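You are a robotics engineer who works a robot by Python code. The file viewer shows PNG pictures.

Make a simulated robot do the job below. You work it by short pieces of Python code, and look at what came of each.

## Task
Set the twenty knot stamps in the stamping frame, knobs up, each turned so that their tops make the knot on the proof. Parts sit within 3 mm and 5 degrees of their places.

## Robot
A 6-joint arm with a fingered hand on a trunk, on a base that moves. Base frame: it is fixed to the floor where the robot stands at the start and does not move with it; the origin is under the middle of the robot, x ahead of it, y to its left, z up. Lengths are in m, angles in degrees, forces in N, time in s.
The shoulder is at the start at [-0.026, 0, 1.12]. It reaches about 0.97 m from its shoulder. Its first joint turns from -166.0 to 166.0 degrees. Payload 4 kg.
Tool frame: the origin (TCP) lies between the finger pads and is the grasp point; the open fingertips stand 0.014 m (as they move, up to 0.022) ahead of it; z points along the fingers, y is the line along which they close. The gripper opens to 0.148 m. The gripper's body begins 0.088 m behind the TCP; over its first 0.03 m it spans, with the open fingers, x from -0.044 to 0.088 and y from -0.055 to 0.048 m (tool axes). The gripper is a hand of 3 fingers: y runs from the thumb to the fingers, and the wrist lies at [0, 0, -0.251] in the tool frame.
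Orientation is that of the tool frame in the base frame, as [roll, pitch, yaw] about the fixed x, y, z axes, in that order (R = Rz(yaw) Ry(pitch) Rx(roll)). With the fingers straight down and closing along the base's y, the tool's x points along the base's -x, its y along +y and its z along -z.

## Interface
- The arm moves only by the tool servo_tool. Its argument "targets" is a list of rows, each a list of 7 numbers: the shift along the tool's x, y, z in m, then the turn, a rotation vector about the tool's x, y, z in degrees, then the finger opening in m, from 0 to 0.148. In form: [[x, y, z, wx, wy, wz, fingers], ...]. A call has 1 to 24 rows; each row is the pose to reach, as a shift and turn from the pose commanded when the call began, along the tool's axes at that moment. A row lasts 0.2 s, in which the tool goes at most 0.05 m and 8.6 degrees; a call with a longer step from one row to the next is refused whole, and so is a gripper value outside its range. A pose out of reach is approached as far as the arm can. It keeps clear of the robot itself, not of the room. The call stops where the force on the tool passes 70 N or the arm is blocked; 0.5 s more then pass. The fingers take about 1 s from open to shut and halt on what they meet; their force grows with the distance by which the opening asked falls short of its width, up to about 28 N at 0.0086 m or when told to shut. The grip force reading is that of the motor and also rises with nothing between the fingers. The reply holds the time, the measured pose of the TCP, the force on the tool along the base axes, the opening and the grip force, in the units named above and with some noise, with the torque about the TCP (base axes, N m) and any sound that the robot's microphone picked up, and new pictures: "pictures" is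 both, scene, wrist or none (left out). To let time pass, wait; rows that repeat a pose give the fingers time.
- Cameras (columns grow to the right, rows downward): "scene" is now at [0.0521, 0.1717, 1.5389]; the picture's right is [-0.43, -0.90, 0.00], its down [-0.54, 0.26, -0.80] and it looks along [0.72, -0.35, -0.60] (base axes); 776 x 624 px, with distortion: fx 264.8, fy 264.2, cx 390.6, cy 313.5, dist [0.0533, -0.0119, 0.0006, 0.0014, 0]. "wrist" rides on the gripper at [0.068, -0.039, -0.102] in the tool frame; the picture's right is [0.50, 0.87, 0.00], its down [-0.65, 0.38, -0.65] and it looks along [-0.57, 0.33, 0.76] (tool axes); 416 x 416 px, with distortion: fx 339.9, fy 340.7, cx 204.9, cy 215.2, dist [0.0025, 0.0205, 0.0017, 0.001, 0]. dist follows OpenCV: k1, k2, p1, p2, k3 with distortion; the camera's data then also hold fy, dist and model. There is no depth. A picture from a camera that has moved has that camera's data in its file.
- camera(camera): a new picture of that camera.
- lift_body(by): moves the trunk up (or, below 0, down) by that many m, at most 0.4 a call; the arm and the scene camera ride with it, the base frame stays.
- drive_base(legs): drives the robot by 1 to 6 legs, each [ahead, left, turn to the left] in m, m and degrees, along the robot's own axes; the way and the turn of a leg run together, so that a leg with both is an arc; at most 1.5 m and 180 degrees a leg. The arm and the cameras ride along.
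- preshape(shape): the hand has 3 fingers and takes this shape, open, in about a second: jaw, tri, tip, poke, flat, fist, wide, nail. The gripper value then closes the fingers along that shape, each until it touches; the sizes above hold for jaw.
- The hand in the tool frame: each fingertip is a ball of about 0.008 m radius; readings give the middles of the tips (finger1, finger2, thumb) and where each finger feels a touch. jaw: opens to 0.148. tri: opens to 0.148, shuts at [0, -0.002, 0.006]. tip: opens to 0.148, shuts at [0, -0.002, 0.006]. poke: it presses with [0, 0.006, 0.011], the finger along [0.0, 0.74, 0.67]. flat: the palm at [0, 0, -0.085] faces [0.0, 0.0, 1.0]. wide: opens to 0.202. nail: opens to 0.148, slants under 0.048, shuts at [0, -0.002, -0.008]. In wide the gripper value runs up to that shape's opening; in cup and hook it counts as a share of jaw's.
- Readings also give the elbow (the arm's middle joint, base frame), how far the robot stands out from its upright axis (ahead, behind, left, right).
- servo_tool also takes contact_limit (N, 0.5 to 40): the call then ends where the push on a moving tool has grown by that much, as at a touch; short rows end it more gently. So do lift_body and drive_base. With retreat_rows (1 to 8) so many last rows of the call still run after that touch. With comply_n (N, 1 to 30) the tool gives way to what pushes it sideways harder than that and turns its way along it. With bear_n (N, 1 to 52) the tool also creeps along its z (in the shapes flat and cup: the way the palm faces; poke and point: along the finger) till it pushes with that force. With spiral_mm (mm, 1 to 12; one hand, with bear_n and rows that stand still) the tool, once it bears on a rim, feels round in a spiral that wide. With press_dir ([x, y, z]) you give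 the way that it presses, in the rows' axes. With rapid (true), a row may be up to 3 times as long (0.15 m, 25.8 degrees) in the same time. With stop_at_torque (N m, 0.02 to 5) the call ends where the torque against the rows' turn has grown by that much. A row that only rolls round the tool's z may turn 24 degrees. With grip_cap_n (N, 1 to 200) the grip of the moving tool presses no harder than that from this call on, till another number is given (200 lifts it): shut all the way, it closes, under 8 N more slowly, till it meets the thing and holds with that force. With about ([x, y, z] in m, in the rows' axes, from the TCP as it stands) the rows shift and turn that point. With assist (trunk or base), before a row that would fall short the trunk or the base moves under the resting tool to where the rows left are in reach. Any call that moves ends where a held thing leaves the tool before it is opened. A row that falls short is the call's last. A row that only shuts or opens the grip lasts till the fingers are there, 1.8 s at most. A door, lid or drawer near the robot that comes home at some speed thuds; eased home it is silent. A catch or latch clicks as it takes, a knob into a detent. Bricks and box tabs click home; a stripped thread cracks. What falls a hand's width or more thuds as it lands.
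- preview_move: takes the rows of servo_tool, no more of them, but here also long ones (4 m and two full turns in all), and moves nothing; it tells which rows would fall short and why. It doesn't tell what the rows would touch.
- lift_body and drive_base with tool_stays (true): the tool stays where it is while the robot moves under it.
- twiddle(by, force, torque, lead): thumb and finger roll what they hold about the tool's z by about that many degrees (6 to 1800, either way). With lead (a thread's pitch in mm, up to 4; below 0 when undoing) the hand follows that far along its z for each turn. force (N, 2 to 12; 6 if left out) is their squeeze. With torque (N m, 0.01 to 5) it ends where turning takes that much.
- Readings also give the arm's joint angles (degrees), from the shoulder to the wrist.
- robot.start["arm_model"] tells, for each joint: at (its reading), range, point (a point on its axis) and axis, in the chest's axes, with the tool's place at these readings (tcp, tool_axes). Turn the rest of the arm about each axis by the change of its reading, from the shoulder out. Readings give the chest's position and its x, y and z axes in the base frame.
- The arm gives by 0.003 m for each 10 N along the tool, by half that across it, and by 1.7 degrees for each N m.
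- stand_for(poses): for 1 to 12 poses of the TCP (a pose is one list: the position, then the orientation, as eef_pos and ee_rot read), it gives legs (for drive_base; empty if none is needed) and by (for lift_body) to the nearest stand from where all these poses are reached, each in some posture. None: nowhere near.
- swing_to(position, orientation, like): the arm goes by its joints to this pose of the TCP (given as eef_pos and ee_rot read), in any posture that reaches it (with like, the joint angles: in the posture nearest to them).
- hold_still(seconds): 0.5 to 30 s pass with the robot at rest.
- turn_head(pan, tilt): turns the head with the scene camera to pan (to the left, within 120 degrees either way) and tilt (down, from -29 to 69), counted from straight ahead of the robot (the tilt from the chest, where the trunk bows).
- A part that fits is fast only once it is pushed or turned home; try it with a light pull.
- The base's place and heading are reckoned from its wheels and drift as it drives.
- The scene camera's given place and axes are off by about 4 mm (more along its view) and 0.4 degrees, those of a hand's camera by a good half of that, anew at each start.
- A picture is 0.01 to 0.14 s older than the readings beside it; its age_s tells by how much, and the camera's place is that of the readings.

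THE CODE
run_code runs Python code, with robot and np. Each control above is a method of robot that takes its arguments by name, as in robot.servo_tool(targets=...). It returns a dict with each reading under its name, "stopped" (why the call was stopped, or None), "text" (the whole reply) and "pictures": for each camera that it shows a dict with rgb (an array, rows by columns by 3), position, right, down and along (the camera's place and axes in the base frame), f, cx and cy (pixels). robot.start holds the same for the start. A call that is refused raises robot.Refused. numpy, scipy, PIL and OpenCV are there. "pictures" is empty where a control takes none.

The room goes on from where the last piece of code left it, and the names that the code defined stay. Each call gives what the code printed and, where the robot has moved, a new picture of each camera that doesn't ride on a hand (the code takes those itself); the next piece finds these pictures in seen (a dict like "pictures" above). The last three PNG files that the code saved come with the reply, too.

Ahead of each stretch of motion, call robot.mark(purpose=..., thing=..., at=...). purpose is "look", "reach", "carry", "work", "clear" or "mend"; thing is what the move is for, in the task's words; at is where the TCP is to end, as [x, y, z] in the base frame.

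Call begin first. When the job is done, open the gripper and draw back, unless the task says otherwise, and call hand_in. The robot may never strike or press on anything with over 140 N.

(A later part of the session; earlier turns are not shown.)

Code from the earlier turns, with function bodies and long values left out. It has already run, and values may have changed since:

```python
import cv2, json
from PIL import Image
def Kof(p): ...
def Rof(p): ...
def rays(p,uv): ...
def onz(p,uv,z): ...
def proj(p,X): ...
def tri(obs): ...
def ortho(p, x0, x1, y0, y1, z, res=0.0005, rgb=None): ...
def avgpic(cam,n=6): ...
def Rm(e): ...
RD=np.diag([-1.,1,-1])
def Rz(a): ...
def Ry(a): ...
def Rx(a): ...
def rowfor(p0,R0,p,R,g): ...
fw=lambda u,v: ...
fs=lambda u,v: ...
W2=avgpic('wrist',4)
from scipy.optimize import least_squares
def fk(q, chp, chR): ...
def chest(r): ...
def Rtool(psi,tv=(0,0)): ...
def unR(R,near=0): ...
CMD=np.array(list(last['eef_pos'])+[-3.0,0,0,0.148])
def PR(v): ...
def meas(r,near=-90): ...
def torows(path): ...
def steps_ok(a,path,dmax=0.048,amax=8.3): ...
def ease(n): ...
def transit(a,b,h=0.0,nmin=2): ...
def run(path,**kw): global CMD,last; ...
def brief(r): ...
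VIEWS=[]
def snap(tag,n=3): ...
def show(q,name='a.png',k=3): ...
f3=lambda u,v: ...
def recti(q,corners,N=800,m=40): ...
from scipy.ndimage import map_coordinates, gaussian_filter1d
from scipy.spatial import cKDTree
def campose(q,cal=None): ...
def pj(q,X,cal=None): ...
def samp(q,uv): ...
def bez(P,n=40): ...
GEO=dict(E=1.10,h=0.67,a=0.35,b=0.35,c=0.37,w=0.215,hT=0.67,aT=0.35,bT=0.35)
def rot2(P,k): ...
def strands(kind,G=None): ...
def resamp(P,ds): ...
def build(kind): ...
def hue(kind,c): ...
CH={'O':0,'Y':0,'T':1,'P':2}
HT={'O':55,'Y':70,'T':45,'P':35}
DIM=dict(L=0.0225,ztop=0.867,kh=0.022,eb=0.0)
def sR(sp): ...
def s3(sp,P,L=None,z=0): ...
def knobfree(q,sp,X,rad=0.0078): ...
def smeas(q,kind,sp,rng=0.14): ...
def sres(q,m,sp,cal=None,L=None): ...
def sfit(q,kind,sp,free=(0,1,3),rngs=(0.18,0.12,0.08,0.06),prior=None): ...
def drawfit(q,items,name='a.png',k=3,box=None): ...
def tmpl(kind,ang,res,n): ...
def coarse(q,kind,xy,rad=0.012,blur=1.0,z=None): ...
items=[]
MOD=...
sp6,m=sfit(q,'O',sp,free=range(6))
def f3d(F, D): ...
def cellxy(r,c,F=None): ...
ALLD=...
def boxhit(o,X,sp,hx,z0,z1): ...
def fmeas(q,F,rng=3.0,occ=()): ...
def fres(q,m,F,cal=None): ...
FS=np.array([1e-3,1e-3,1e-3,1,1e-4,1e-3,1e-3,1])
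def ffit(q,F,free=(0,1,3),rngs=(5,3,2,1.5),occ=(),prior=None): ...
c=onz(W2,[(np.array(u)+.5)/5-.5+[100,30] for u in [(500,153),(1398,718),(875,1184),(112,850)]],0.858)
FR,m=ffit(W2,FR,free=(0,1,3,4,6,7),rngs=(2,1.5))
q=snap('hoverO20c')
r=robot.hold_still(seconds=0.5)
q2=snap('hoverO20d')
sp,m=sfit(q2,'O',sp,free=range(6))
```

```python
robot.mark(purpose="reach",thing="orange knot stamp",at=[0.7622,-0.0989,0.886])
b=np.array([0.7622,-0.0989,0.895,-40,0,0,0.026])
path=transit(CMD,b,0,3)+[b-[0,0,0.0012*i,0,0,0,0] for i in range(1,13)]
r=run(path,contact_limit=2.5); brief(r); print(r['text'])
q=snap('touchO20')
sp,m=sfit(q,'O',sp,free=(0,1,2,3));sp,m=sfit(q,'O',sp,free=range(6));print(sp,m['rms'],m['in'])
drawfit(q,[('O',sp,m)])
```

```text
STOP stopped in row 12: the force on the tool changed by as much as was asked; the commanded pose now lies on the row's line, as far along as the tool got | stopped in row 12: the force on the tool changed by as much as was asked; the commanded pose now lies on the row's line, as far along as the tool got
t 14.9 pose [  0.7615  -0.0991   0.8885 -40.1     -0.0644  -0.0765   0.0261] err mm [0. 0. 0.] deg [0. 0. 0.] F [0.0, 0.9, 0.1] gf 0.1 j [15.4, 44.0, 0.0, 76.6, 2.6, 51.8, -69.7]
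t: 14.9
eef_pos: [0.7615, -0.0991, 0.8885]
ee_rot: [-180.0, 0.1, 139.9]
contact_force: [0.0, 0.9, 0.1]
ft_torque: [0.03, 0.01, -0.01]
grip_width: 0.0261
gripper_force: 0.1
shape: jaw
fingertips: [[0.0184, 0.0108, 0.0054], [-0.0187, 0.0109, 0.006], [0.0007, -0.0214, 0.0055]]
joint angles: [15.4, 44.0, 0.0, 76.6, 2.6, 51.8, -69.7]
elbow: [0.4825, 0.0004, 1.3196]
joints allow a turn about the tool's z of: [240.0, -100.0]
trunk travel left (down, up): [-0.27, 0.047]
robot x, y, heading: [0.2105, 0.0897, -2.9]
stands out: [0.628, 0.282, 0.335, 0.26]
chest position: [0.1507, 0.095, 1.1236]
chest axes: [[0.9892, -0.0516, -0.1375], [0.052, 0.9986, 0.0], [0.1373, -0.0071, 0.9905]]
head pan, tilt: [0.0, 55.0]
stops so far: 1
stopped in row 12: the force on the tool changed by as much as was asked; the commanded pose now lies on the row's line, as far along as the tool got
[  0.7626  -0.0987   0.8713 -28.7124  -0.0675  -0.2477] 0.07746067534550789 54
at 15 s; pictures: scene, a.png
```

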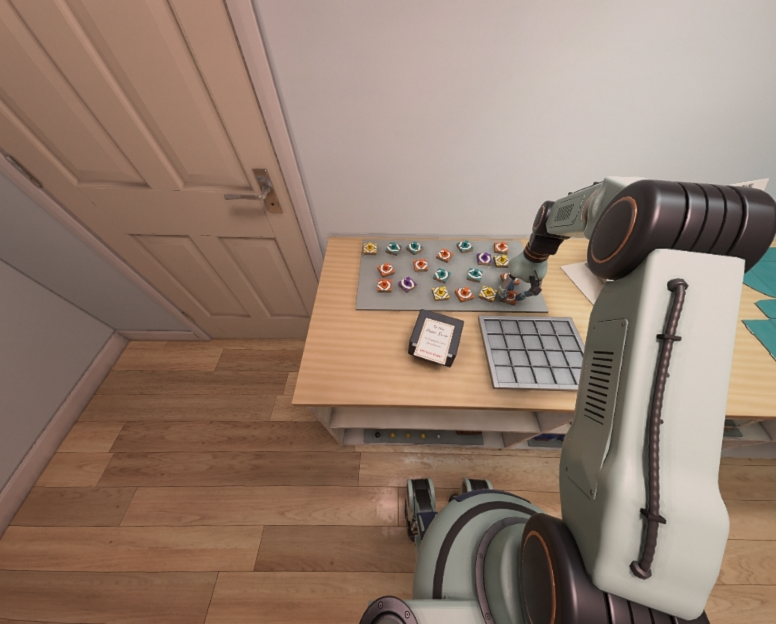

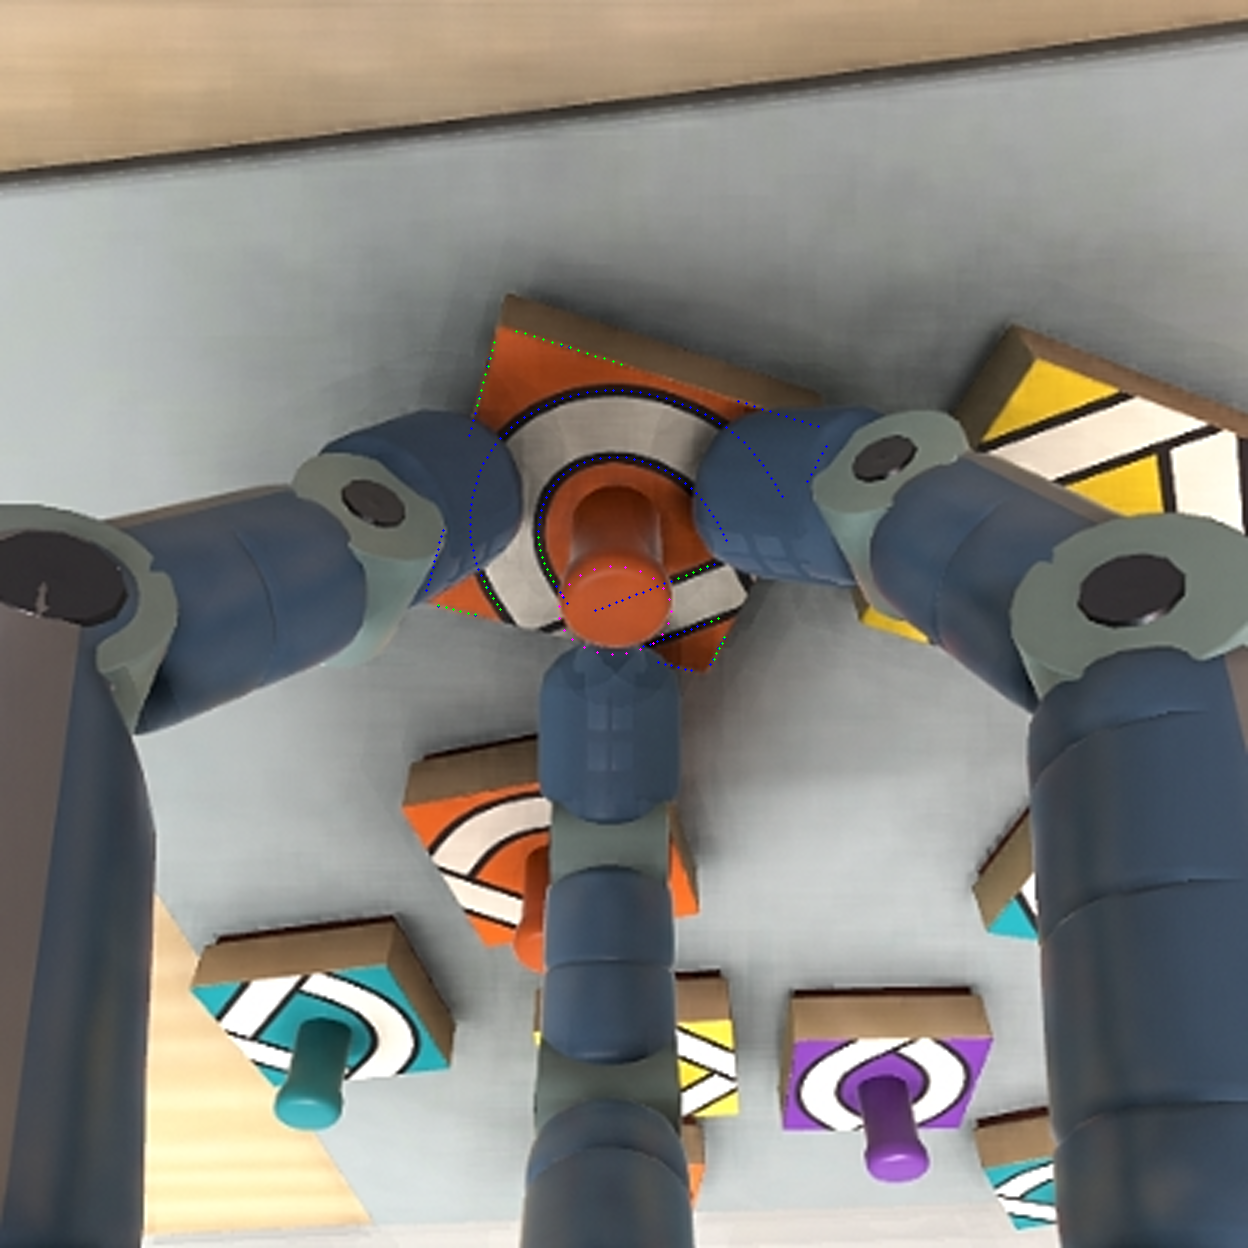

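```python
robot.mark(purpose="reach",thing="orange knot stamp",at=[0.762,-0.099,0.8885])
CMD[:6]=[0.7622,-0.0989,0.8885,-40,0,0]
b=CMD.copy();b[6]=0.0
r=run([b],grip_cap_n=12); brief(r); print(r['text'])
q=snap('gripO20')
import inspect
def smeas(q,kind,sp,rng=0.14):
    M=MOD[kind];out=[]
    ds=0.01;pad=0.12;t=np.arange(-rng-pad,rng+pad+1e-6,ds);k=int(round(pad/ds))
    P,N=M['P'],M['N'];ok0=knobfree(q,sp,s3(sp,P))
    C=samp(q,pj(q,s3(sp,P[:,None]+N[:,None]*t[None,:,None])))
    V=gaussian_filter1d(C[...,CH[kind]],2,axis=1);Hh=hue(kind,C)/(C.max(-1)+15)*215;Wt=C.min(-1);Sat=np.ptp(C,axis=-1)/(C.max(-1)+1)
    for i in np.where(ok0&np.isfinite(V).all(1))[0]:
        j=k+np.argmin(V[i,k:-k])
        if j<=k or j>=len(t)-k-1: continue
        if V[i,j]>0.8*min(V[i,j-k],V[i,j+k]) or Hh[i,j-k]<HT[kind]*0.6 or Wt[i,j+k]<90 or Hh[i,j+k]>HT[kind]*0.7 or Sat[i,j+k]>0.27: continue
        a,b,c=V[i,j-1:j+2];tt=t[j]+ds*0.5*(a-c)/(a-2*b+c+1e-9)
        out.append((P[i],N[i],tt,0))
    P,N=M['EP'],M['EN'];ok0=knobfree(q,sp,s3(sp,P))
    C=samp(q,pj(q,s3(sp,P[:,None]+N[:,None]*t[None,:,None])));Hh=hue(kind,C);Hn=Hh/(C.max(-1)+15)*215
    D=-gaussian_filter1d(Hh,2.5,axis=1,order=1)
    for i in np.where(ok0&np.isfinite(Hh).all(1))[0]:
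        j=k+np.argmax(D[i,k:-k])
        if j<=k or j>=len(t)-k-1: continue
        if Hn[i,j-6]<HT[kind] or Hh[i,j+8]>0.55*Hh[i,j-6]: continue
        a,b,c=D[i,j-1:j+2];tt=t[j]+ds*0.5*(a-c)/(a-2*b+c-1e-9)
        out.append((P[i],N[i],tt,1))
    if not out: return None
    P=np.array([o[0] for o in out]);N=np.array([o[1] for o in out]);tt=np.array([o[2] for o in out]);ty=np.array([o[3] for o in out])
    X=P+N*tt[:,None];uv=pj(q,s3(sp,X));Tn=np.c_[-N[:,1],N[:,0]]
    tg=pj(q,s3(sp,X+0.01*Tn))-uv;n=np.c_[-tg[:,1],tg[:,0]];n/=np.linalg.norm(n,axis=1)[:,None]
    n*=np.sign(((pj(q,s3(sp,X+0.01*N))-uv)*n).sum(1))[:,None]
    return dict(P=P,uv=uv,n=n,ty=ty,X=X,N=N)
sp,m=sfit(q,'O',sp,free=(0,1,2,3));sp,m=sfit(q,'O',sp,free=range(6));print(sp,m['rms'],m['in'])
drawfit(q,[('O',sp,m)],k=6,box=(100,70,310,280))
```

```text
t 15.6 pose [  0.7615  -0.099    0.8887 -40.1     -0.0644  -0.0765   0.0111] err mm [-0.7 -0.1  0.2] deg [-0.1  -0.06 -0.08] F [0.6, 0.4, 1.2] gf 0.0 j [15.4, 43.9, 0.0, 76.6, 2.6, 51.8, -69.8]
t: 15.6
eef_pos: [0.7615, -0.099, 0.8887]
ee_rot: [-180.0, 0.1, 139.9]
contact_force: [0.6, 0.4, 1.2]
mean force: [-0.01, -0.22, 0.73]
ft_torque: [0.05, -0.02, -0.01]
grip_width: 0.0111
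gripper_force: 0.0
shape: jaw
fingertips: [[0.0128, 0.0072, 0.0072], [-0.0127, 0.0081, 0.0054], [-0.0008, -0.0118, 0.0061]]
touch: [[0.0097, 0.0058, 0.012], -, [0.0008, -0.0084, 0.0095]]
joint angles: [15.4, 43.9, 0.0, 76.6, 2.6, 51.8, -69.8]
elbow: [0.4825, 0.0004, 1.3196]
joints allow a turn about the tool's z of: [240.0, -100.0]
trunk travel left (down, up): [-0.27, 0.047]
robot x, y, heading: [0.2105, 0.0897, -2.9]
stands out: [0.623, 0.282, 0.335, 0.26]
chest position: [0.1507, 0.095, 1.1237]
chest axes: [[0.9892, -0.0515, -0.1375], [0.052, 0.9986, 0.0], [0.1373, -0.0071, 0.9905]]
head pan, tilt: [0.0, 55.0]
stops so far: 1
[  0.7622  -0.0985   0.8722 -28.6594  -0.9455   0.2566] 0.16523392426902497 63
at 16 s; pictures: scene, a.png
```

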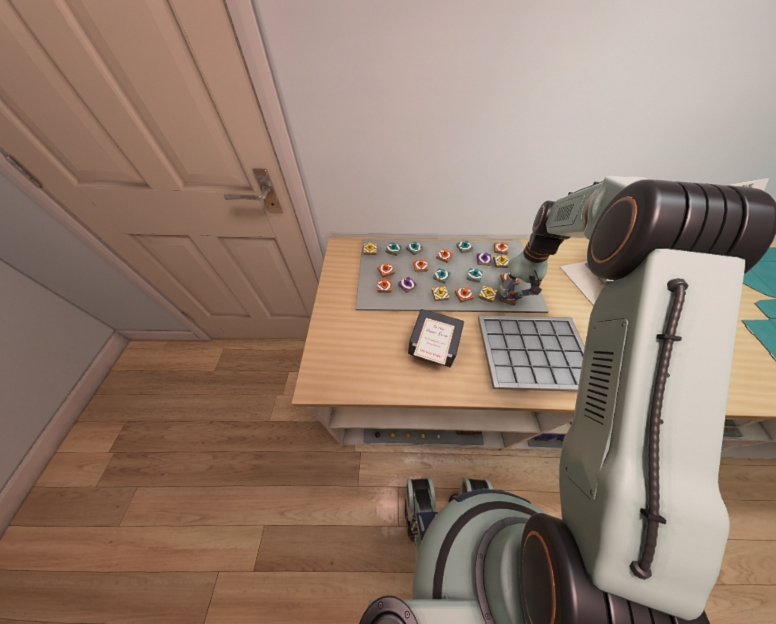

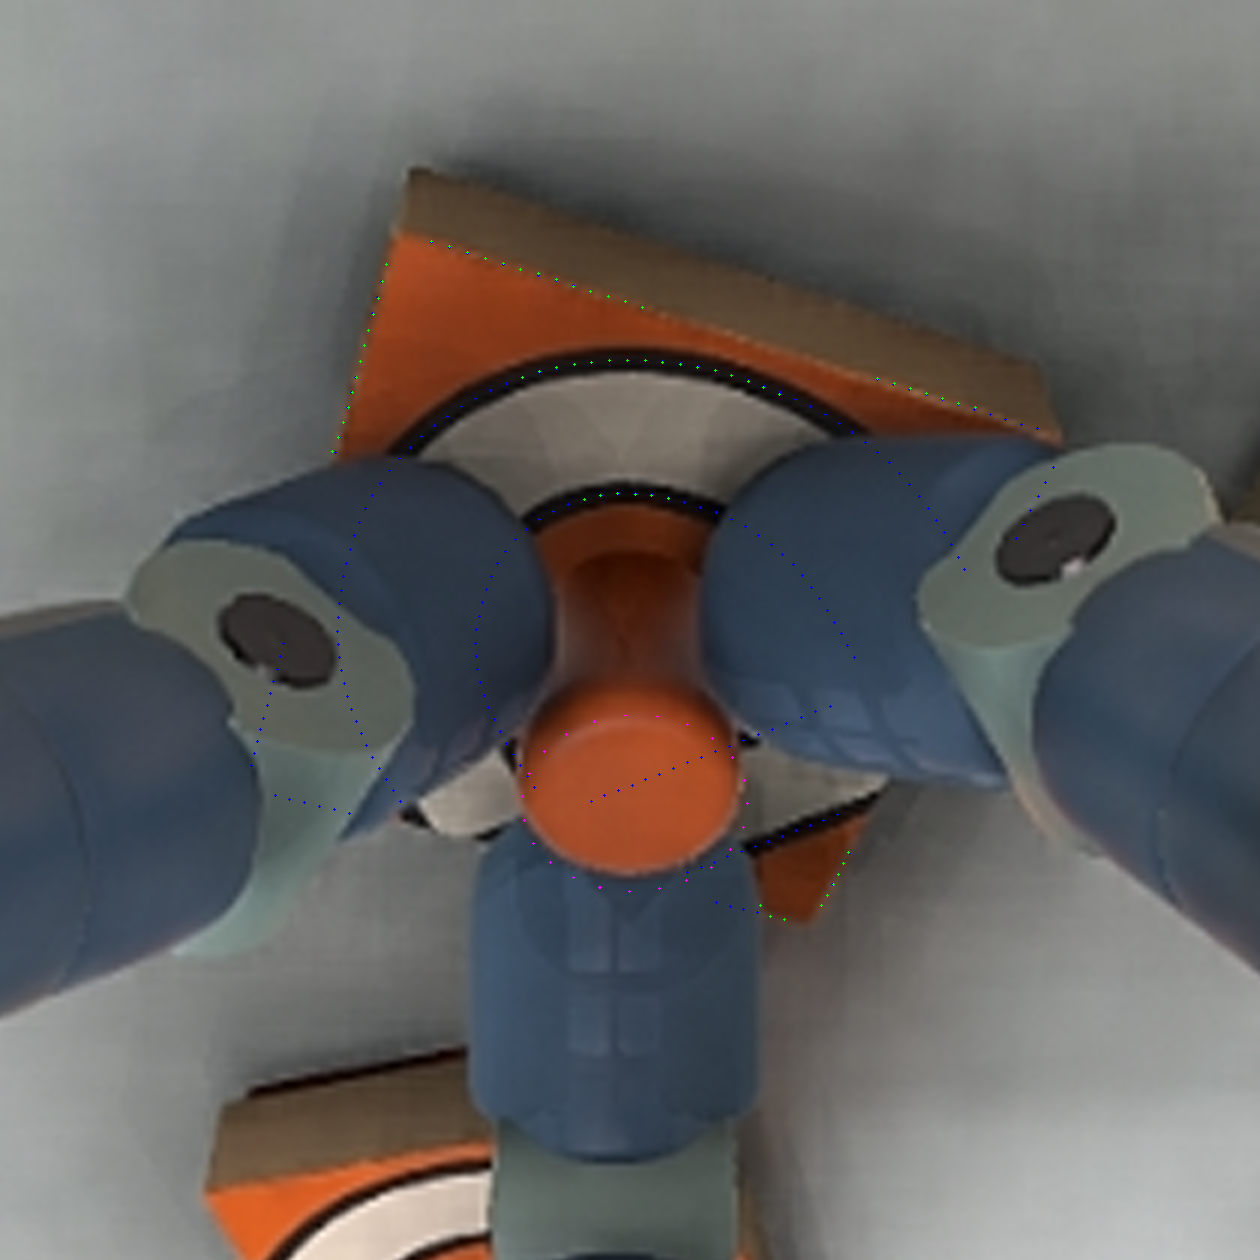

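```python
r=run([CMD.copy(),CMD.copy()]); brief(r); print(r['fingertips'],r.get('touch'),r.get('mean force'))
q=snap('gripO20b')
sp,m=sfit(q,'O',sp,free=range(6));print(sp,m['rms'],m['in'])
drawfit(q,[('O',sp,m)],k=4,box=(100,70,310,280))
```

```text
t 16.5 pose [  0.7611  -0.099    0.8883 -40.1      0.       0.       0.0078] err mm [-1.1 -0.1 -0.2] deg [-0.1  0.   0. ] F [-1.1, 0.4, 0.4] gf 12.2 j [15.4, 43.9, 0.0, 76.7, 2.6, 51.7, -69.8]
[[0.011, 0.0069, 0.0055], [-0.0085, 0.0042, 0.005], [-0.0004, -0.0113, 0.0053]] [[0.0079, 0.0041, 0.0063], [-0.0041, 0.0028, 0.005], [-0.0001, -0.006, 0.0057]] [-0.03, 0.06, 1.71]
[  0.7628  -0.0986   0.8715 -27.9348  -0.8652  -0.8014] 0.11298168312203474 74
at 17 s; pictures: scene, a.png
```

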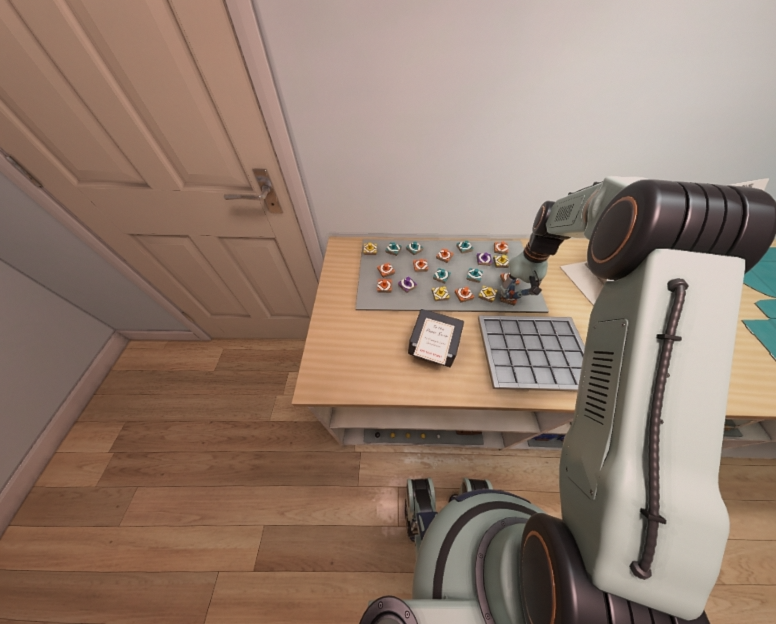

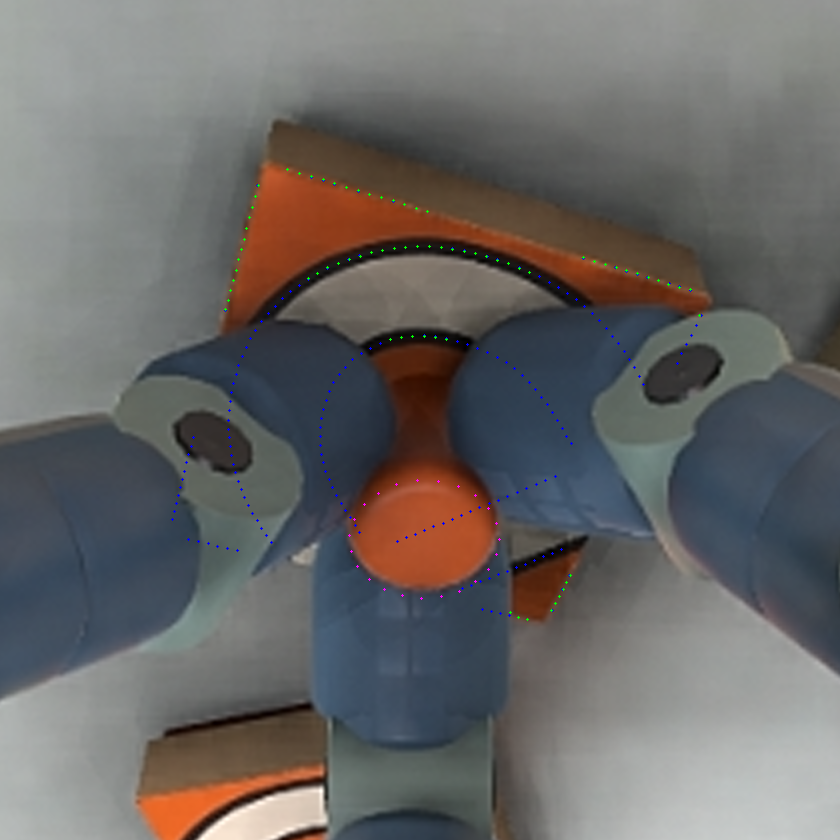

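```python
DIM['L']=0.0219;DIM['ztop']=0.8742;DIM['kh']=0.019
sp,m=sfit(q,'O',sp+[-0.002,0,0.003,0,0,0],free=range(6));print(sp,m['rms'],m['in'])
F=FR.copy();F[4]=0.0484;o_=np.array(W2['position']);F[:3]=o_+(F[:3]-o_)*0.0484/FR[4]
FR,m=ffit(W2,F,free=(0,1,2,3,6,7),rngs=(2,1.5));print(FR,m['rms'])
CELL={(0,0):('O',180),(0,1):('T',180),(0,2):('P',90),(0,3):('T',180),(0,4):('O',90),
(1,0):('O',-90),(1,1):('Y',0),(1,2):('T',180),(1,3):('Y',0),(1,4):('O',0),
(2,0):('O',180),(2,1):('Y',0),(2,2):('T',0),(2,3):('Y',0),(2,4):('O',90),
(3,0):('O',-90),(3,1):('T',0),(3,2):('P',90),(3,3):('T',0),(3,4):('O',0)}
def toolpose(q): r=q['r'];return np.array(r['eef_pos']),Rm(r['ee_rot'])
def inhand(q,sp):
    p,R=toolpose(q);return R.T@(sp[:3]-p),R.T@sR(sp)
def spfrom(p,R,Hh):
    X=p+R@Hh[0];psi,tv=unR(R@Hh[1]@RD);return np.r_[X,psi,tv]
def toolfor(sp,Hh,near,g=0.0):
    R=sR(sp)@Hh[1].T;psi,tv=unR(R,near);return np.r_[np.array(sp[:3])-R@Hh[0],psi,tv,g]
HH=inhand(q,sp);print(HH)
cell=(1,4)
HH0=(HH[0],Rtool(CMD[3]).T@Rz(sp[3]))
goal=toolfor(np.r_[cellxy(*cell),0.8742+0.024,FR[3]+0,0,0],HH0,CMD[3]);print(goal)
def carry(a,b,zc=0.945,up=(0.006,0.018,0.036)):
    a=np.array(a,float);b=np.array(b,float)
    path=[a+[0,0,u,0,0,0,0] for u in up]
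    a2=path[-1].copy();b2=b.copy();b2[2]=zc-0.008
    for n in range(3,40):
        mid=[]
        for u in ease(n):
            v=a2+(b2-a2)*u;v[2]=max(v[2],min(zc,a2[2]+0.018*(len(mid)+1)));mid.append(v)
        mid[-1][2]=b2[2]
        if steps_ok(a2,mid): break
    return path+mid+[b2+(b-b2)*0.65,b]
path=carry(CMD,goal);print(np.array(path))
robot.mark(purpose="carry",thing="orange knot stamp",at=[float(goal[0]),float(goal[1]),0.889])
r=run(path);brief(r);print(r['fingertips'],r.get('touch'))
q=snap('overO20')
sp,m=sfit(q,'O',spfrom(*toolpose(q),HH),free=range(6));print(sp,m['rms'],m['in'],inhand(q,sp))
F,fm=ffit(q,FR,occ=[sp],rngs=(8,5,3,2));print(F,fm['rms'],fm['in'],len(fm['r']))
def drawall(q,items,F,fm,name='a.png',k=3):
    I=drawfit(q,items,None,k)
    if fm is not None:
        for p in pj(q,f3d(F,fm['D'])): cv2.circle(I,tuple(int(round(x)) for x in (p+.5)*k-.5),2,(255,0,0),-1)
    if name: Image.fromarray(I).save(name)
    return I
drawall(q,[('O',sp,m)],F,fm);
```

```text
[  0.7606  -0.0982   0.8746 -27.935   -0.8703  -0.8081] 0.11317760590641736 74
[ 0.5847 -0.1121  0.8637 -3.9821  0.0484  0.002   0.0064 -0.3104] 0.1187682981877371
(array([0.0009, 0.0003, 0.0137]), array([[-0.9773,  0.2107,  0.0206],
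       [ 0.2108,  0.9775,  0.0025],
       [-0.0196,  0.0068, -0.9998]]))
[  0.6028  -0.2109   0.9119 -16.0471   0.       0.       0.    ]
[[  0.7622  -0.0989   0.8945 -40.       0.       0.       0.    ]
 [  0.7622  -0.0989   0.9065 -40.       0.       0.       0.    ]
 [  0.7622  -0.0989   0.9245 -40.       0.       0.       0.    ]
 [  0.7445  -0.1113   0.9425 -37.3386   0.       0.       0.    ]
 [  0.7091  -0.1362   0.945  -32.0157   0.       0.       0.    ]
 [  0.6737  -0.1611   0.945  -26.6928   0.       0.       0.    ]
 [  0.6382  -0.186    0.945  -21.37     0.       0.       0.    ]
 [  0.6125  -0.2041   0.945  -17.4988   0.       0.       0.    ]
 [  0.6028  -0.2109   0.937  -16.0471   0.       0.       0.    ]
 [  0.6028  -0.2109   0.9207 -16.0471   0.       0.       0.    ]
 [  0.6028  -0.2109   0.9119 -16.0471   0.       0.       0.    ]]
t 19.1 pose [  0.6025  -0.2096   0.9121 -16.1      0.       0.       0.0075] err mm [-0.3  1.3  0.2] deg [-0.05  0.    0.  ] F [-0.2, -0.3, 0.1] gf 11.9 j [33.2, 31.1, 0.0, 100.1, 6.2, 42.3, -114.5]
[[0.0106, 0.0064, 0.0062], [-0.0081, 0.0059, 0.0048], [-0.0004, -0.0113, 0.0053]] [[0.0071, 0.004, 0.006], [-0.0031, 0.0026, 0.0051], [0.0002, -0.0067, 0.0067]]
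[ 0.6015 -0.2094  0.8988 -1.9171 -2.3321 -1.7649] 0.13331562721915313 59 (array([ 0.001 , -0.0001,  0.0133]), array([[-0.9689,  0.2442,  0.0409],
       [ 0.2455,  0.9689,  0.0306],
       [-0.0321,  0.0396, -0.9987]]))
[ 0.5849 -0.1112  0.8637 -3.9624  0.0484  0.002   0.0064 -0.3104] 0.6666141152931504 55 98
at 19 s; pictures: scene, a.png
```

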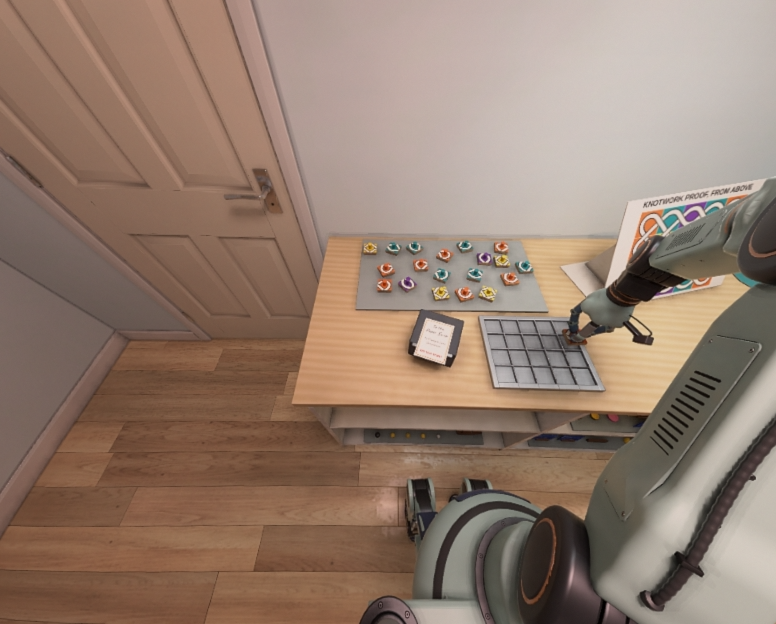

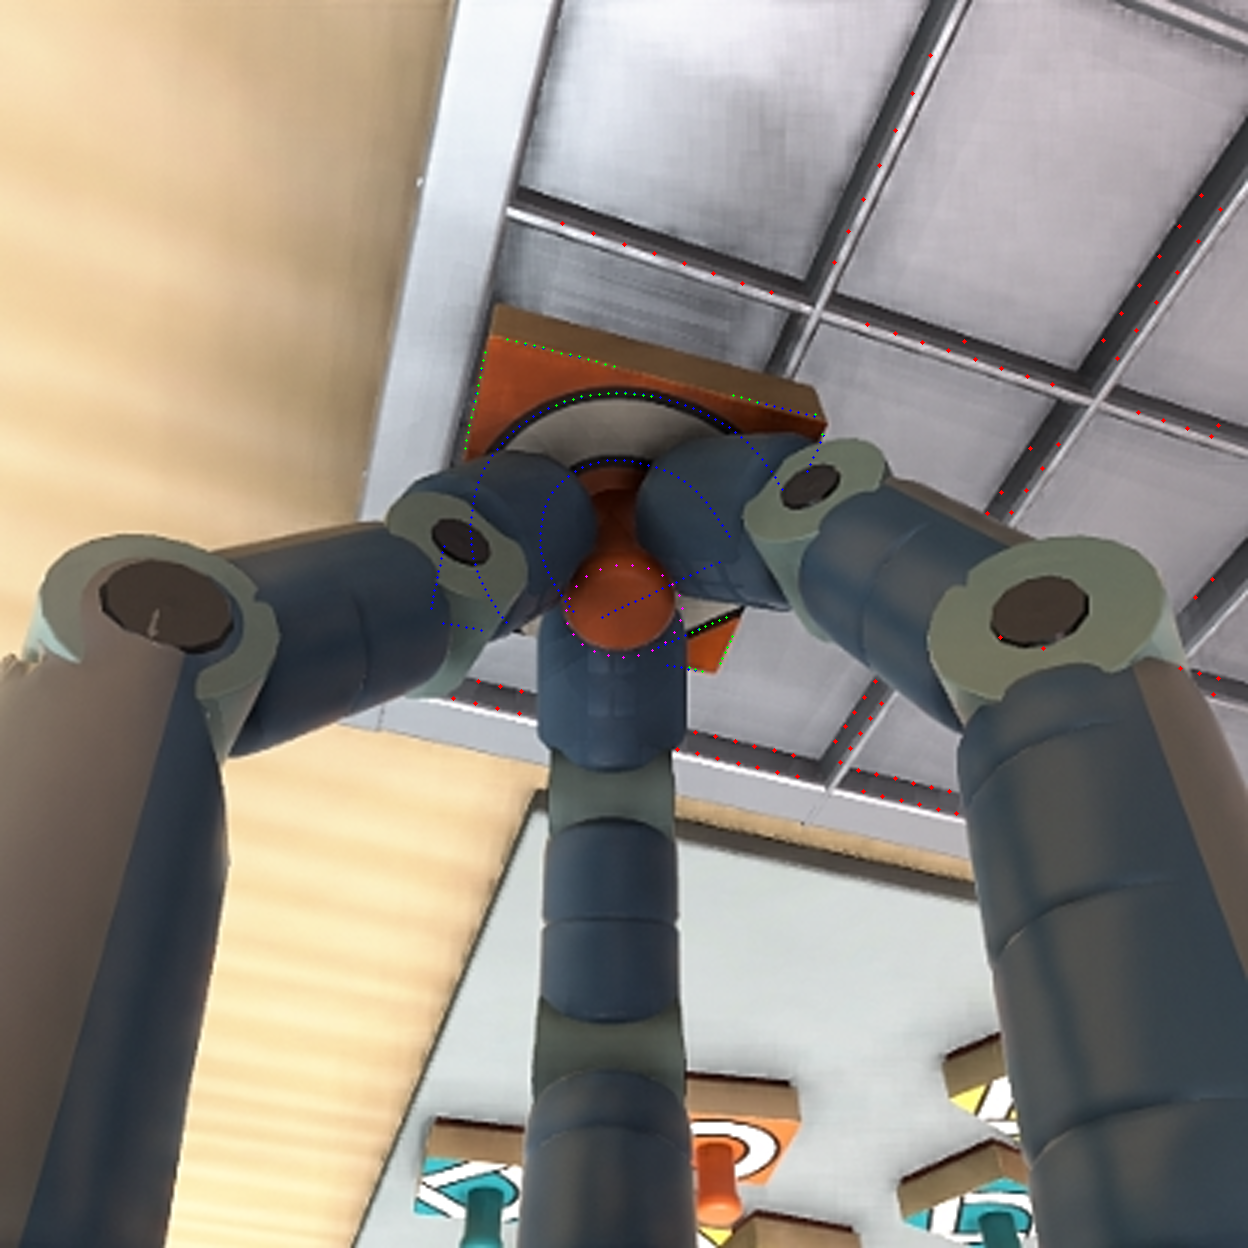

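```python
Image.fromarray(q['rgb']).crop((150,20,416,170)).resize((1596,900),Image.BICUBIC).save('a.png')
Image.fromarray(ortho(q,0.53,0.72,-0.26,-0.08,0.8637,0.00015)).save('b.png')
```

```text
at 19 s; pictures: a.png, b.png
```

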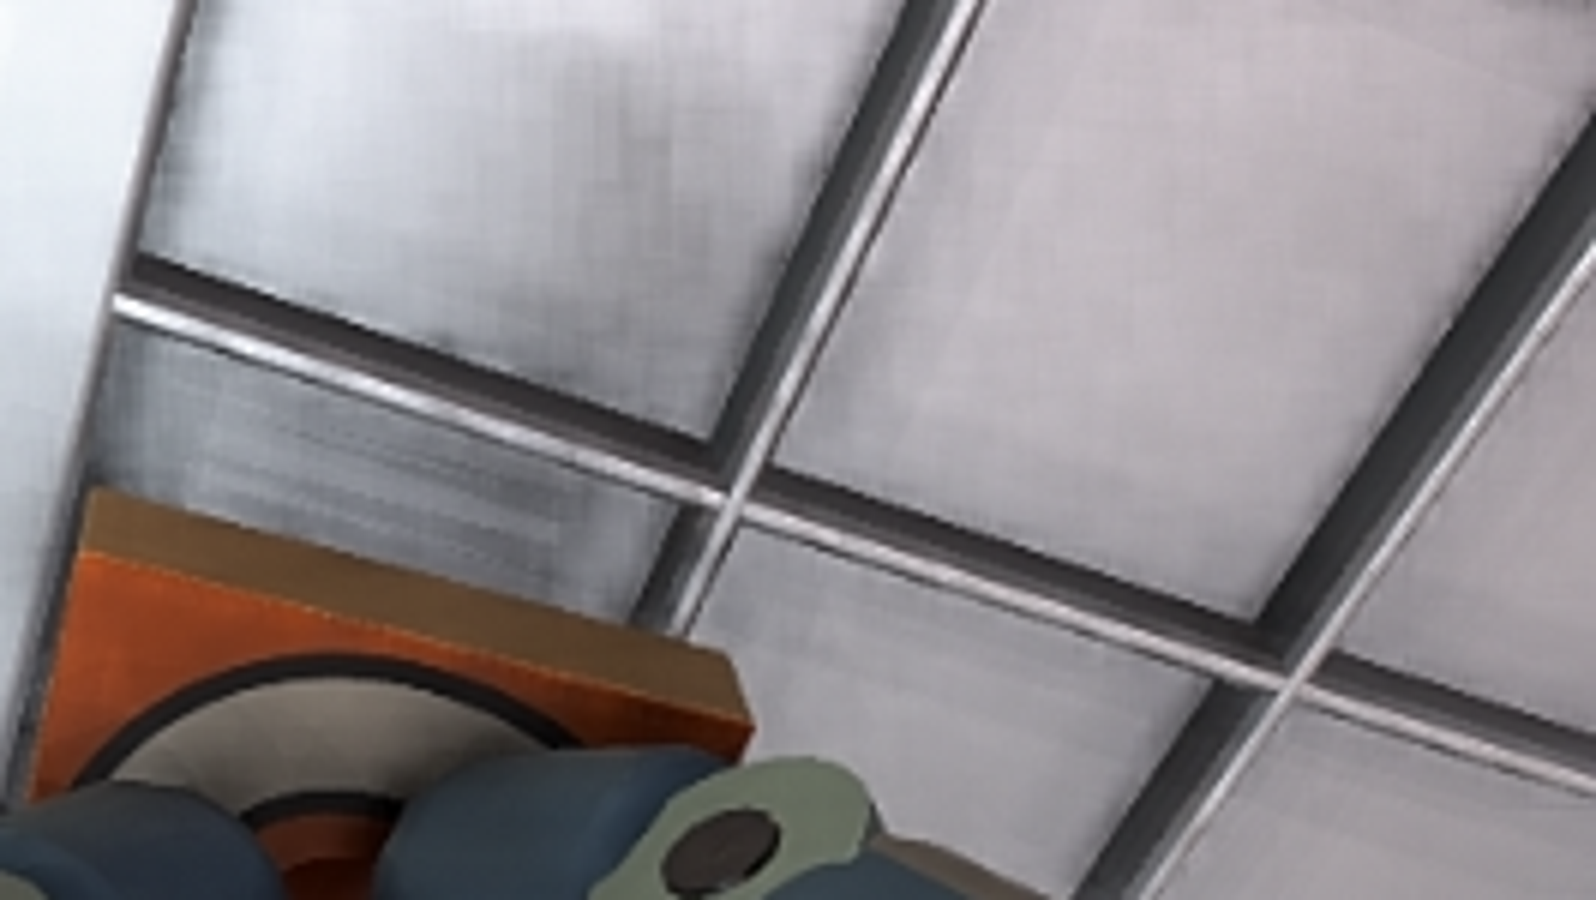

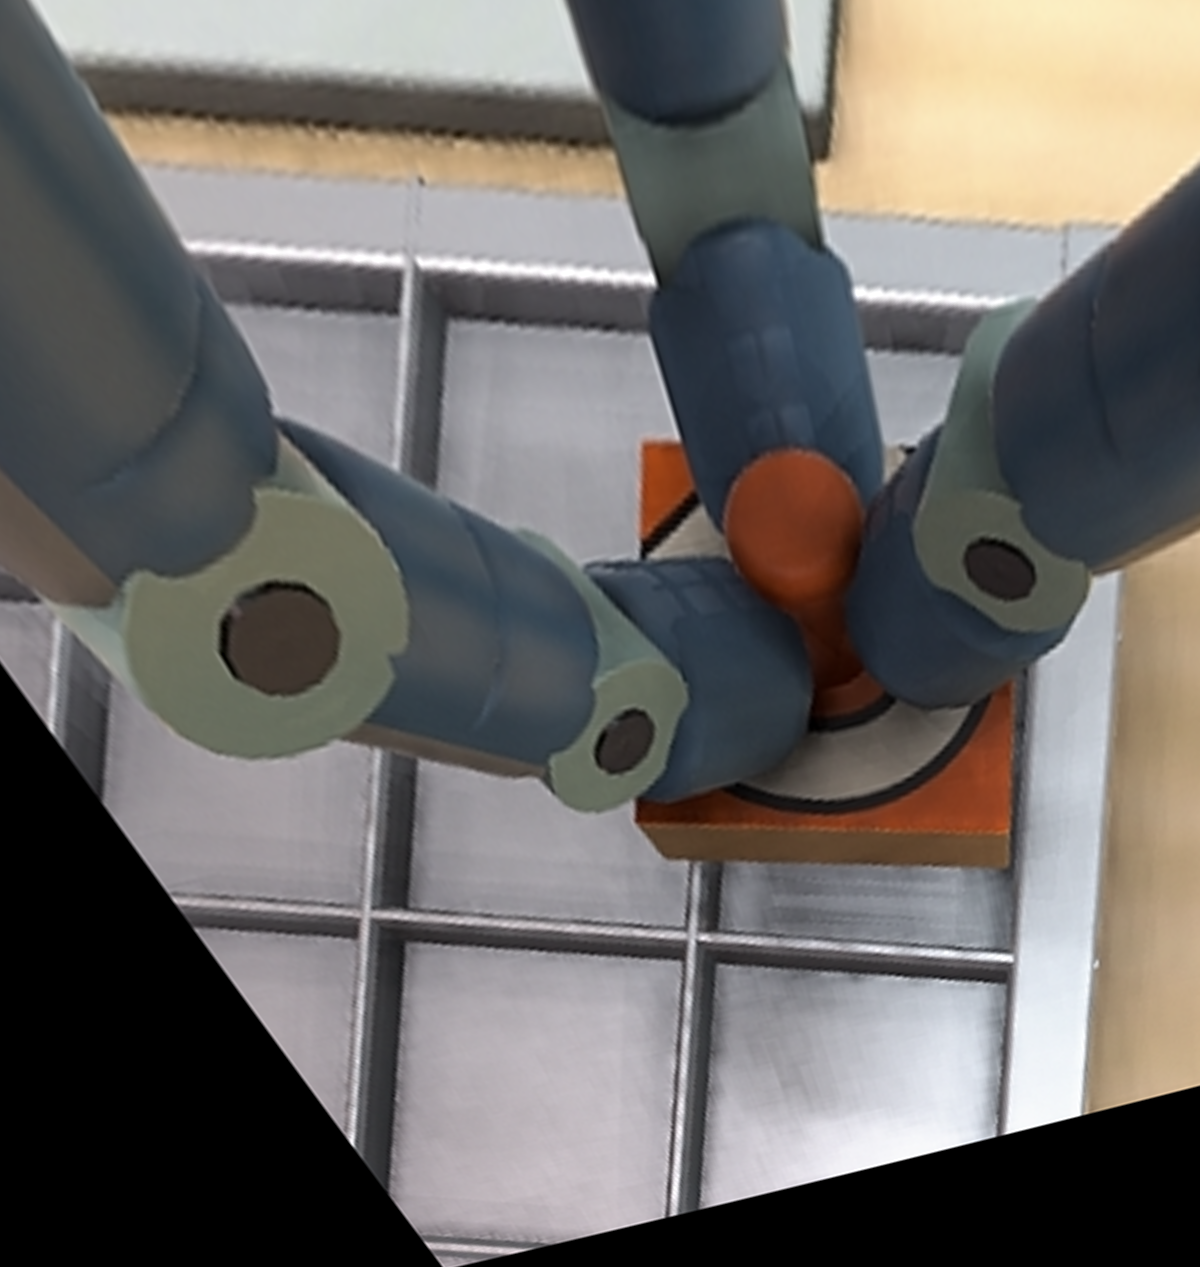

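```python
# F: x,y,ztop,yaw,pitch,wall(bottom),depth,bias ; level 0 = ridge of a divider, 1 = foot of a wall
def f3d(F,D):
    r,c,nx,ny,ss,lv=D.T;p=F[4];hw=(p-F[5]*lv)/2
    x=(1.5-r)*p+nx*hw-ny*ss*p/2;y=(2-c)*p+ny*hw+nx*ss*p/2
    return np.c_[x,y,-lv*F[6]]@Rz(F[3]).T+F[:3]
ALLD=np.array([(r,c,nx,ny,ss,lv) for r in range(4) for c in range(5) for nx,ny in [(1,0),(-1,0),(0,1),(0,-1)] for ss in np.linspace(-0.72,0.72,10) for lv in (0,1)
   if lv==1 or (0<=r-nx<4 and 0<=c-ny<5)],float)
def fmeas(q,F,rng=3.0,occ=()):
    fl=q.get('filled',{})
    D=ALLD[[ (int(d[0]),int(d[1])) not in fl and not (d[5]==0 and (int(d[0]-d[2]),int(d[1]-d[3])) in fl) for d in ALLD]]
    if len(D)==0: return None
    o,R=campose(q);X=f3d(F,D)
    D2=D.copy();D2[:,5]=1-D[:,5];D3=D.copy();D3[:,4]+=0.02
    uv=pj(q,X);tg=pj(q,f3d(F,D3))-uv;n=np.c_[-tg[:,1],tg[:,0]];n/=np.linalg.norm(n,axis=1)[:,None]+1e-12
    wd=((pj(q,f3d(F,D2))-uv)*n).sum(1);n*=np.sign(wd)[:,None];wd=np.abs(wd)
    nw=-np.c_[D[:,2:4],0*D[:,0]]@Rz(F[3]).T
    ok=(((o-X)*nw).sum(1)>0.012)&(wd>2.5)&(uv>8).all(1)&(uv<407).all(1)&(((X-o)@R[:,2])>0.03)
    for sp in list(occ)+list(fl.values()):
        ok&=~boxhit(o,X,sp,DIM['L']+0.003,-0.019,0.002)&~boxhit(o,X,sp,0.009,0,0.022)
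    D,uv,n,wd,X=D[ok],uv[ok],n[ok],wd[ok],X[ok]
    if len(D)==0: return None
    ds=0.25;k=16;t=np.arange(-rng-4,rng+4.01,ds)
    C=samp(q,uv[:,None]+n[:,None]*t[None,:,None]);V=C.mean(-1);G=-gaussian_filter1d(V,2,axis=1,order=1);G2=-gaussian_filter1d(V,4,axis=1,order=2);out=[]
    for i in np.where(np.isfinite(V).all(1))[0]:
        g=G[i] if D[i,5] else G2[i]
        j=k+np.argmax(g[k:-k])
        if j<=k or j>=len(t)-k-1: continue
        if D[i,5]:
            br,dk=C[i,j-6],C[i,j+6]
            if br.mean()-dk.mean()<28 or br.mean()<85 or np.ptp(br)>30 or np.ptp(dk)>16 or V[i,j-14]<V[i,j-6]-25: continue
        else:
            br,dk=C[i,j],C[i,j+12]
            if br.mean()-dk.mean()<40 or br.mean()<130 or np.ptp(br)>30 or np.ptp(dk)>16 or V[i,j-14:j].min()>V[i,j]-8: continue
        a,b,c=g[j-1:j+2];out.append((i,t[j]+ds*0.5*(a-c)/(a-2*b+c-1e-9)))
    if not out: return None
    i=np.array([x[0] for x in out]);tt=np.array([x[1] for x in out])
    return dict(D=D[i],uv=uv[i]+n[i]*tt[:,None],n=n[i])
def fres(q,m,F,cal=None): return ((m['uv']-pj(q,f3d(F,m['D']),cal))*m['n']).sum(1)-F[7]*(1-m['D'][:,5])
F=FR.copy();F[5]=0.0035;F[7]=0
F,fm=ffit(q,F,occ=[sp],free=(0,1,2,3),rngs=(6,5,3));print(F,fm['rms'],fm['in'],len(fm['r']))
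F,fm=ffit(q,F,occ=[sp],free=(0,1,2,3,5,6),rngs=(3,2,1.5));print(F,fm['rms'],fm['in'],len(fm['r']))
Fw,fw_=ffit(W2,F,free=(0,1,2,3,7),rngs=(3,2,1.5));print(Fw,fw_['rms'],fw_['in'],len(fw_['r']))
print(cellxy(1,4,F),cellxy(1,4,Fw),sp)
drawall(q,[('O',sp,m)],F,fm);
```

```text
[ 0.584  -0.1119  0.8651 -3.9237  0.0484  0.0035  0.0064  0.    ] 0.2966040905964817 128 134
[ 0.5838 -0.1122  0.8659 -3.9376  0.0484  0.0029  0.0075  0.    ] 0.1546375870709177 132 132
[ 0.5847 -0.1121  0.8647 -3.9696  0.0484  0.0029  0.0075 -0.0823] 0.1233311524888966 697 697
[ 0.6013 -0.2104] [ 0.6022 -0.2103] [ 0.6015 -0.2094  0.8988 -1.9171 -2.3321 -1.7649]
at 19 s; pictures: a.png
```

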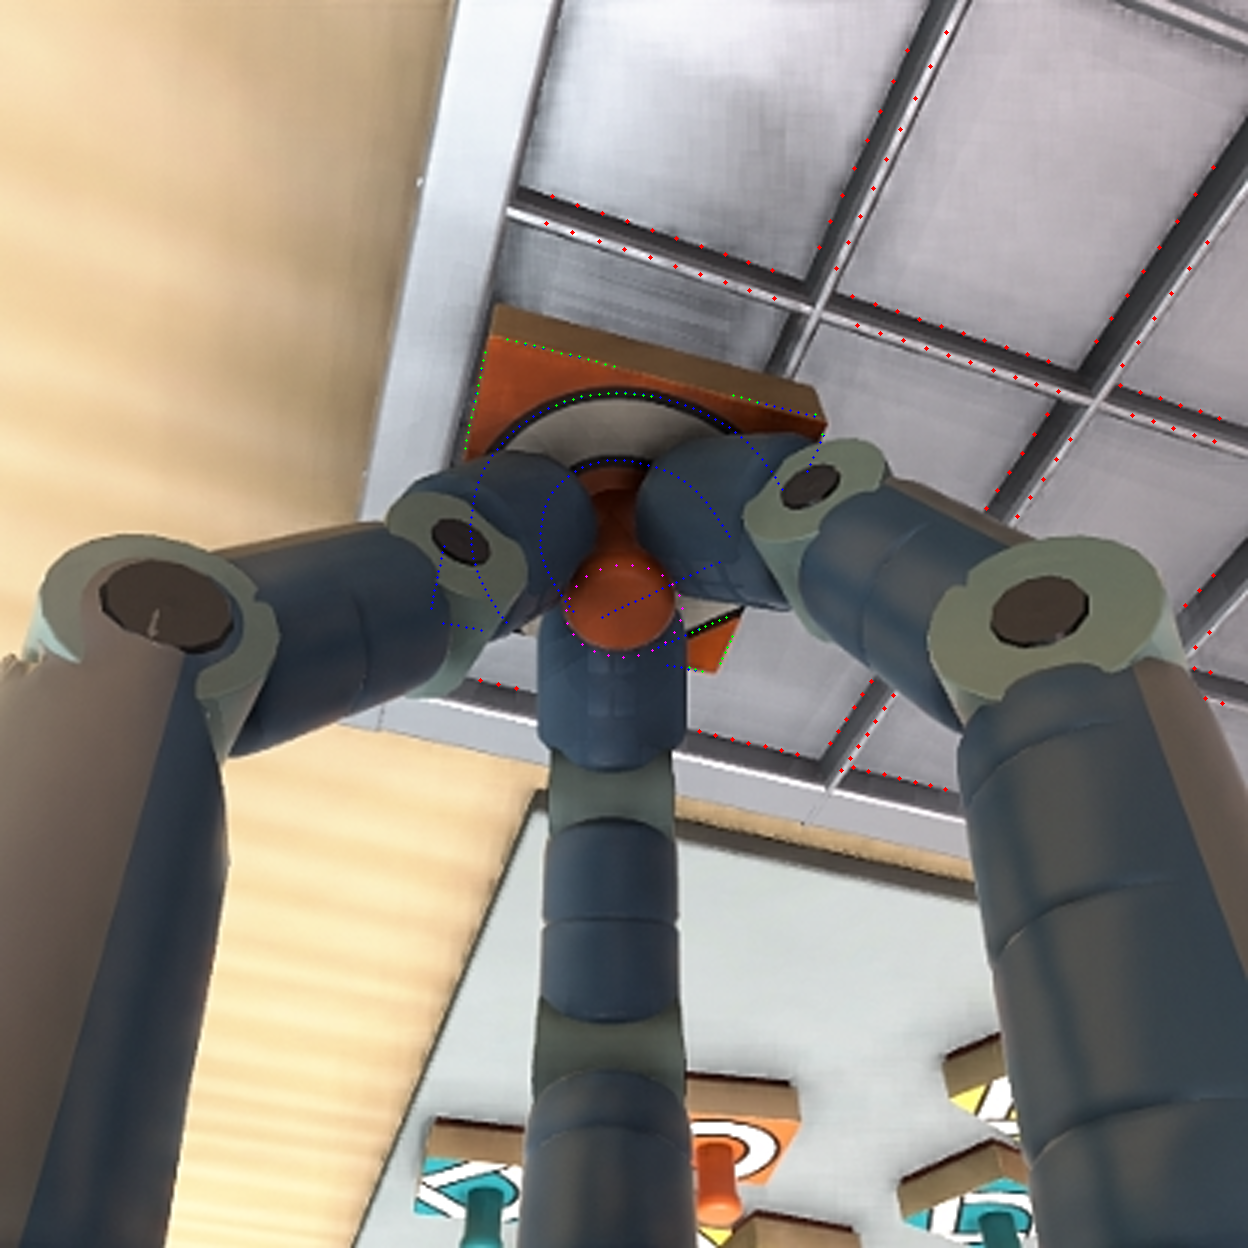

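```python
FR=F.copy()
# stamp body height from its lower side edge
for hgt in (0.012,0.014,0.016):
    print(hgt,((pj(q,s3(sp,np.array([[-1,-1],[-1,1.]]),z=-hgt))+.5)*3-.5).round(0))
HH=inhand(q,sp);cur=meas(q['r'],CMD[3]);err=cur-CMD;err[6]=0
goal=toolfor(np.r_[cellxy(1,4),0.8845,FR[3],0,0],HH,CMD[3]);print(goal,err)
robot.mark(purpose="carry",thing="orange knot stamp",at=[float(goal[0]),float(goal[1]),0.888])
g2=goal-err*[1,1,1,1,1,1,0]
a=CMD.copy();mid=g2.copy();mid[2]=(a[2]+g2[2])/2-0.001
r=run([mid,g2]);brief(r);print((meas(r,CMD[3])-goal))
q=snap('lowO20')
sp,m=sfit(q,'O',spfrom(*toolpose(q),HH),free=range(6));print(sp,m['rms'],m['in'],inhand(q,sp))
F,fm=ffit(q,FR,occ=[sp],free=(0,1,2,3),rngs=(4,3,2));print(F,fm['rms'],fm['in'],len(fm['r']),cellxy(1,4,F))
drawall(q,[('O',sp,m)],F,fm);
```

```text
0.012 [[493. 296.]
 [812. 378.]]
0.014 [[494. 290.]
 [809. 372.]]
0.016 [[495. 285.]
 [806. 366.]]
[  0.6027  -0.2111   0.8977 -18.1205   2.3929   1.6816   0.    ] [-0.0003  0.0013  0.0002 -0.0529  0.      0.      0.    ]
t 20.0 pose [  0.6021  -0.2122   0.897  -18.3384   2.5898   1.4597   0.0074] err mm [-0.9  0.2 -0.5] deg [-0.27  0.2  -0.22] F [-0.4, 0.8, 0.5] gf 11.9 j [34.0, 34.0, 0.0, 97.5, 7.9, 44.9, -114.4]
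[-0.0006 -0.0011 -0.0007 -0.2179  0.1969 -0.2219  0.0074]
[ 0.6002 -0.2115  0.8843 -3.783   0.9237 -0.0817] 0.09540922670908934 73 (array([ 0.0016, -0.0004,  0.0127]), array([[-0.9673,  0.2511,  0.0347],
       [ 0.2518,  0.9676,  0.0191],
       [-0.0288,  0.0272, -0.9992]]))
[ 0.5836 -0.113   0.8659 -3.9218  0.0484  0.0029  0.0075  0.    ] 0.24940498029810235 118 122 [ 0.6011 -0.2112]
at 20 s; pictures: scene, a.png
```

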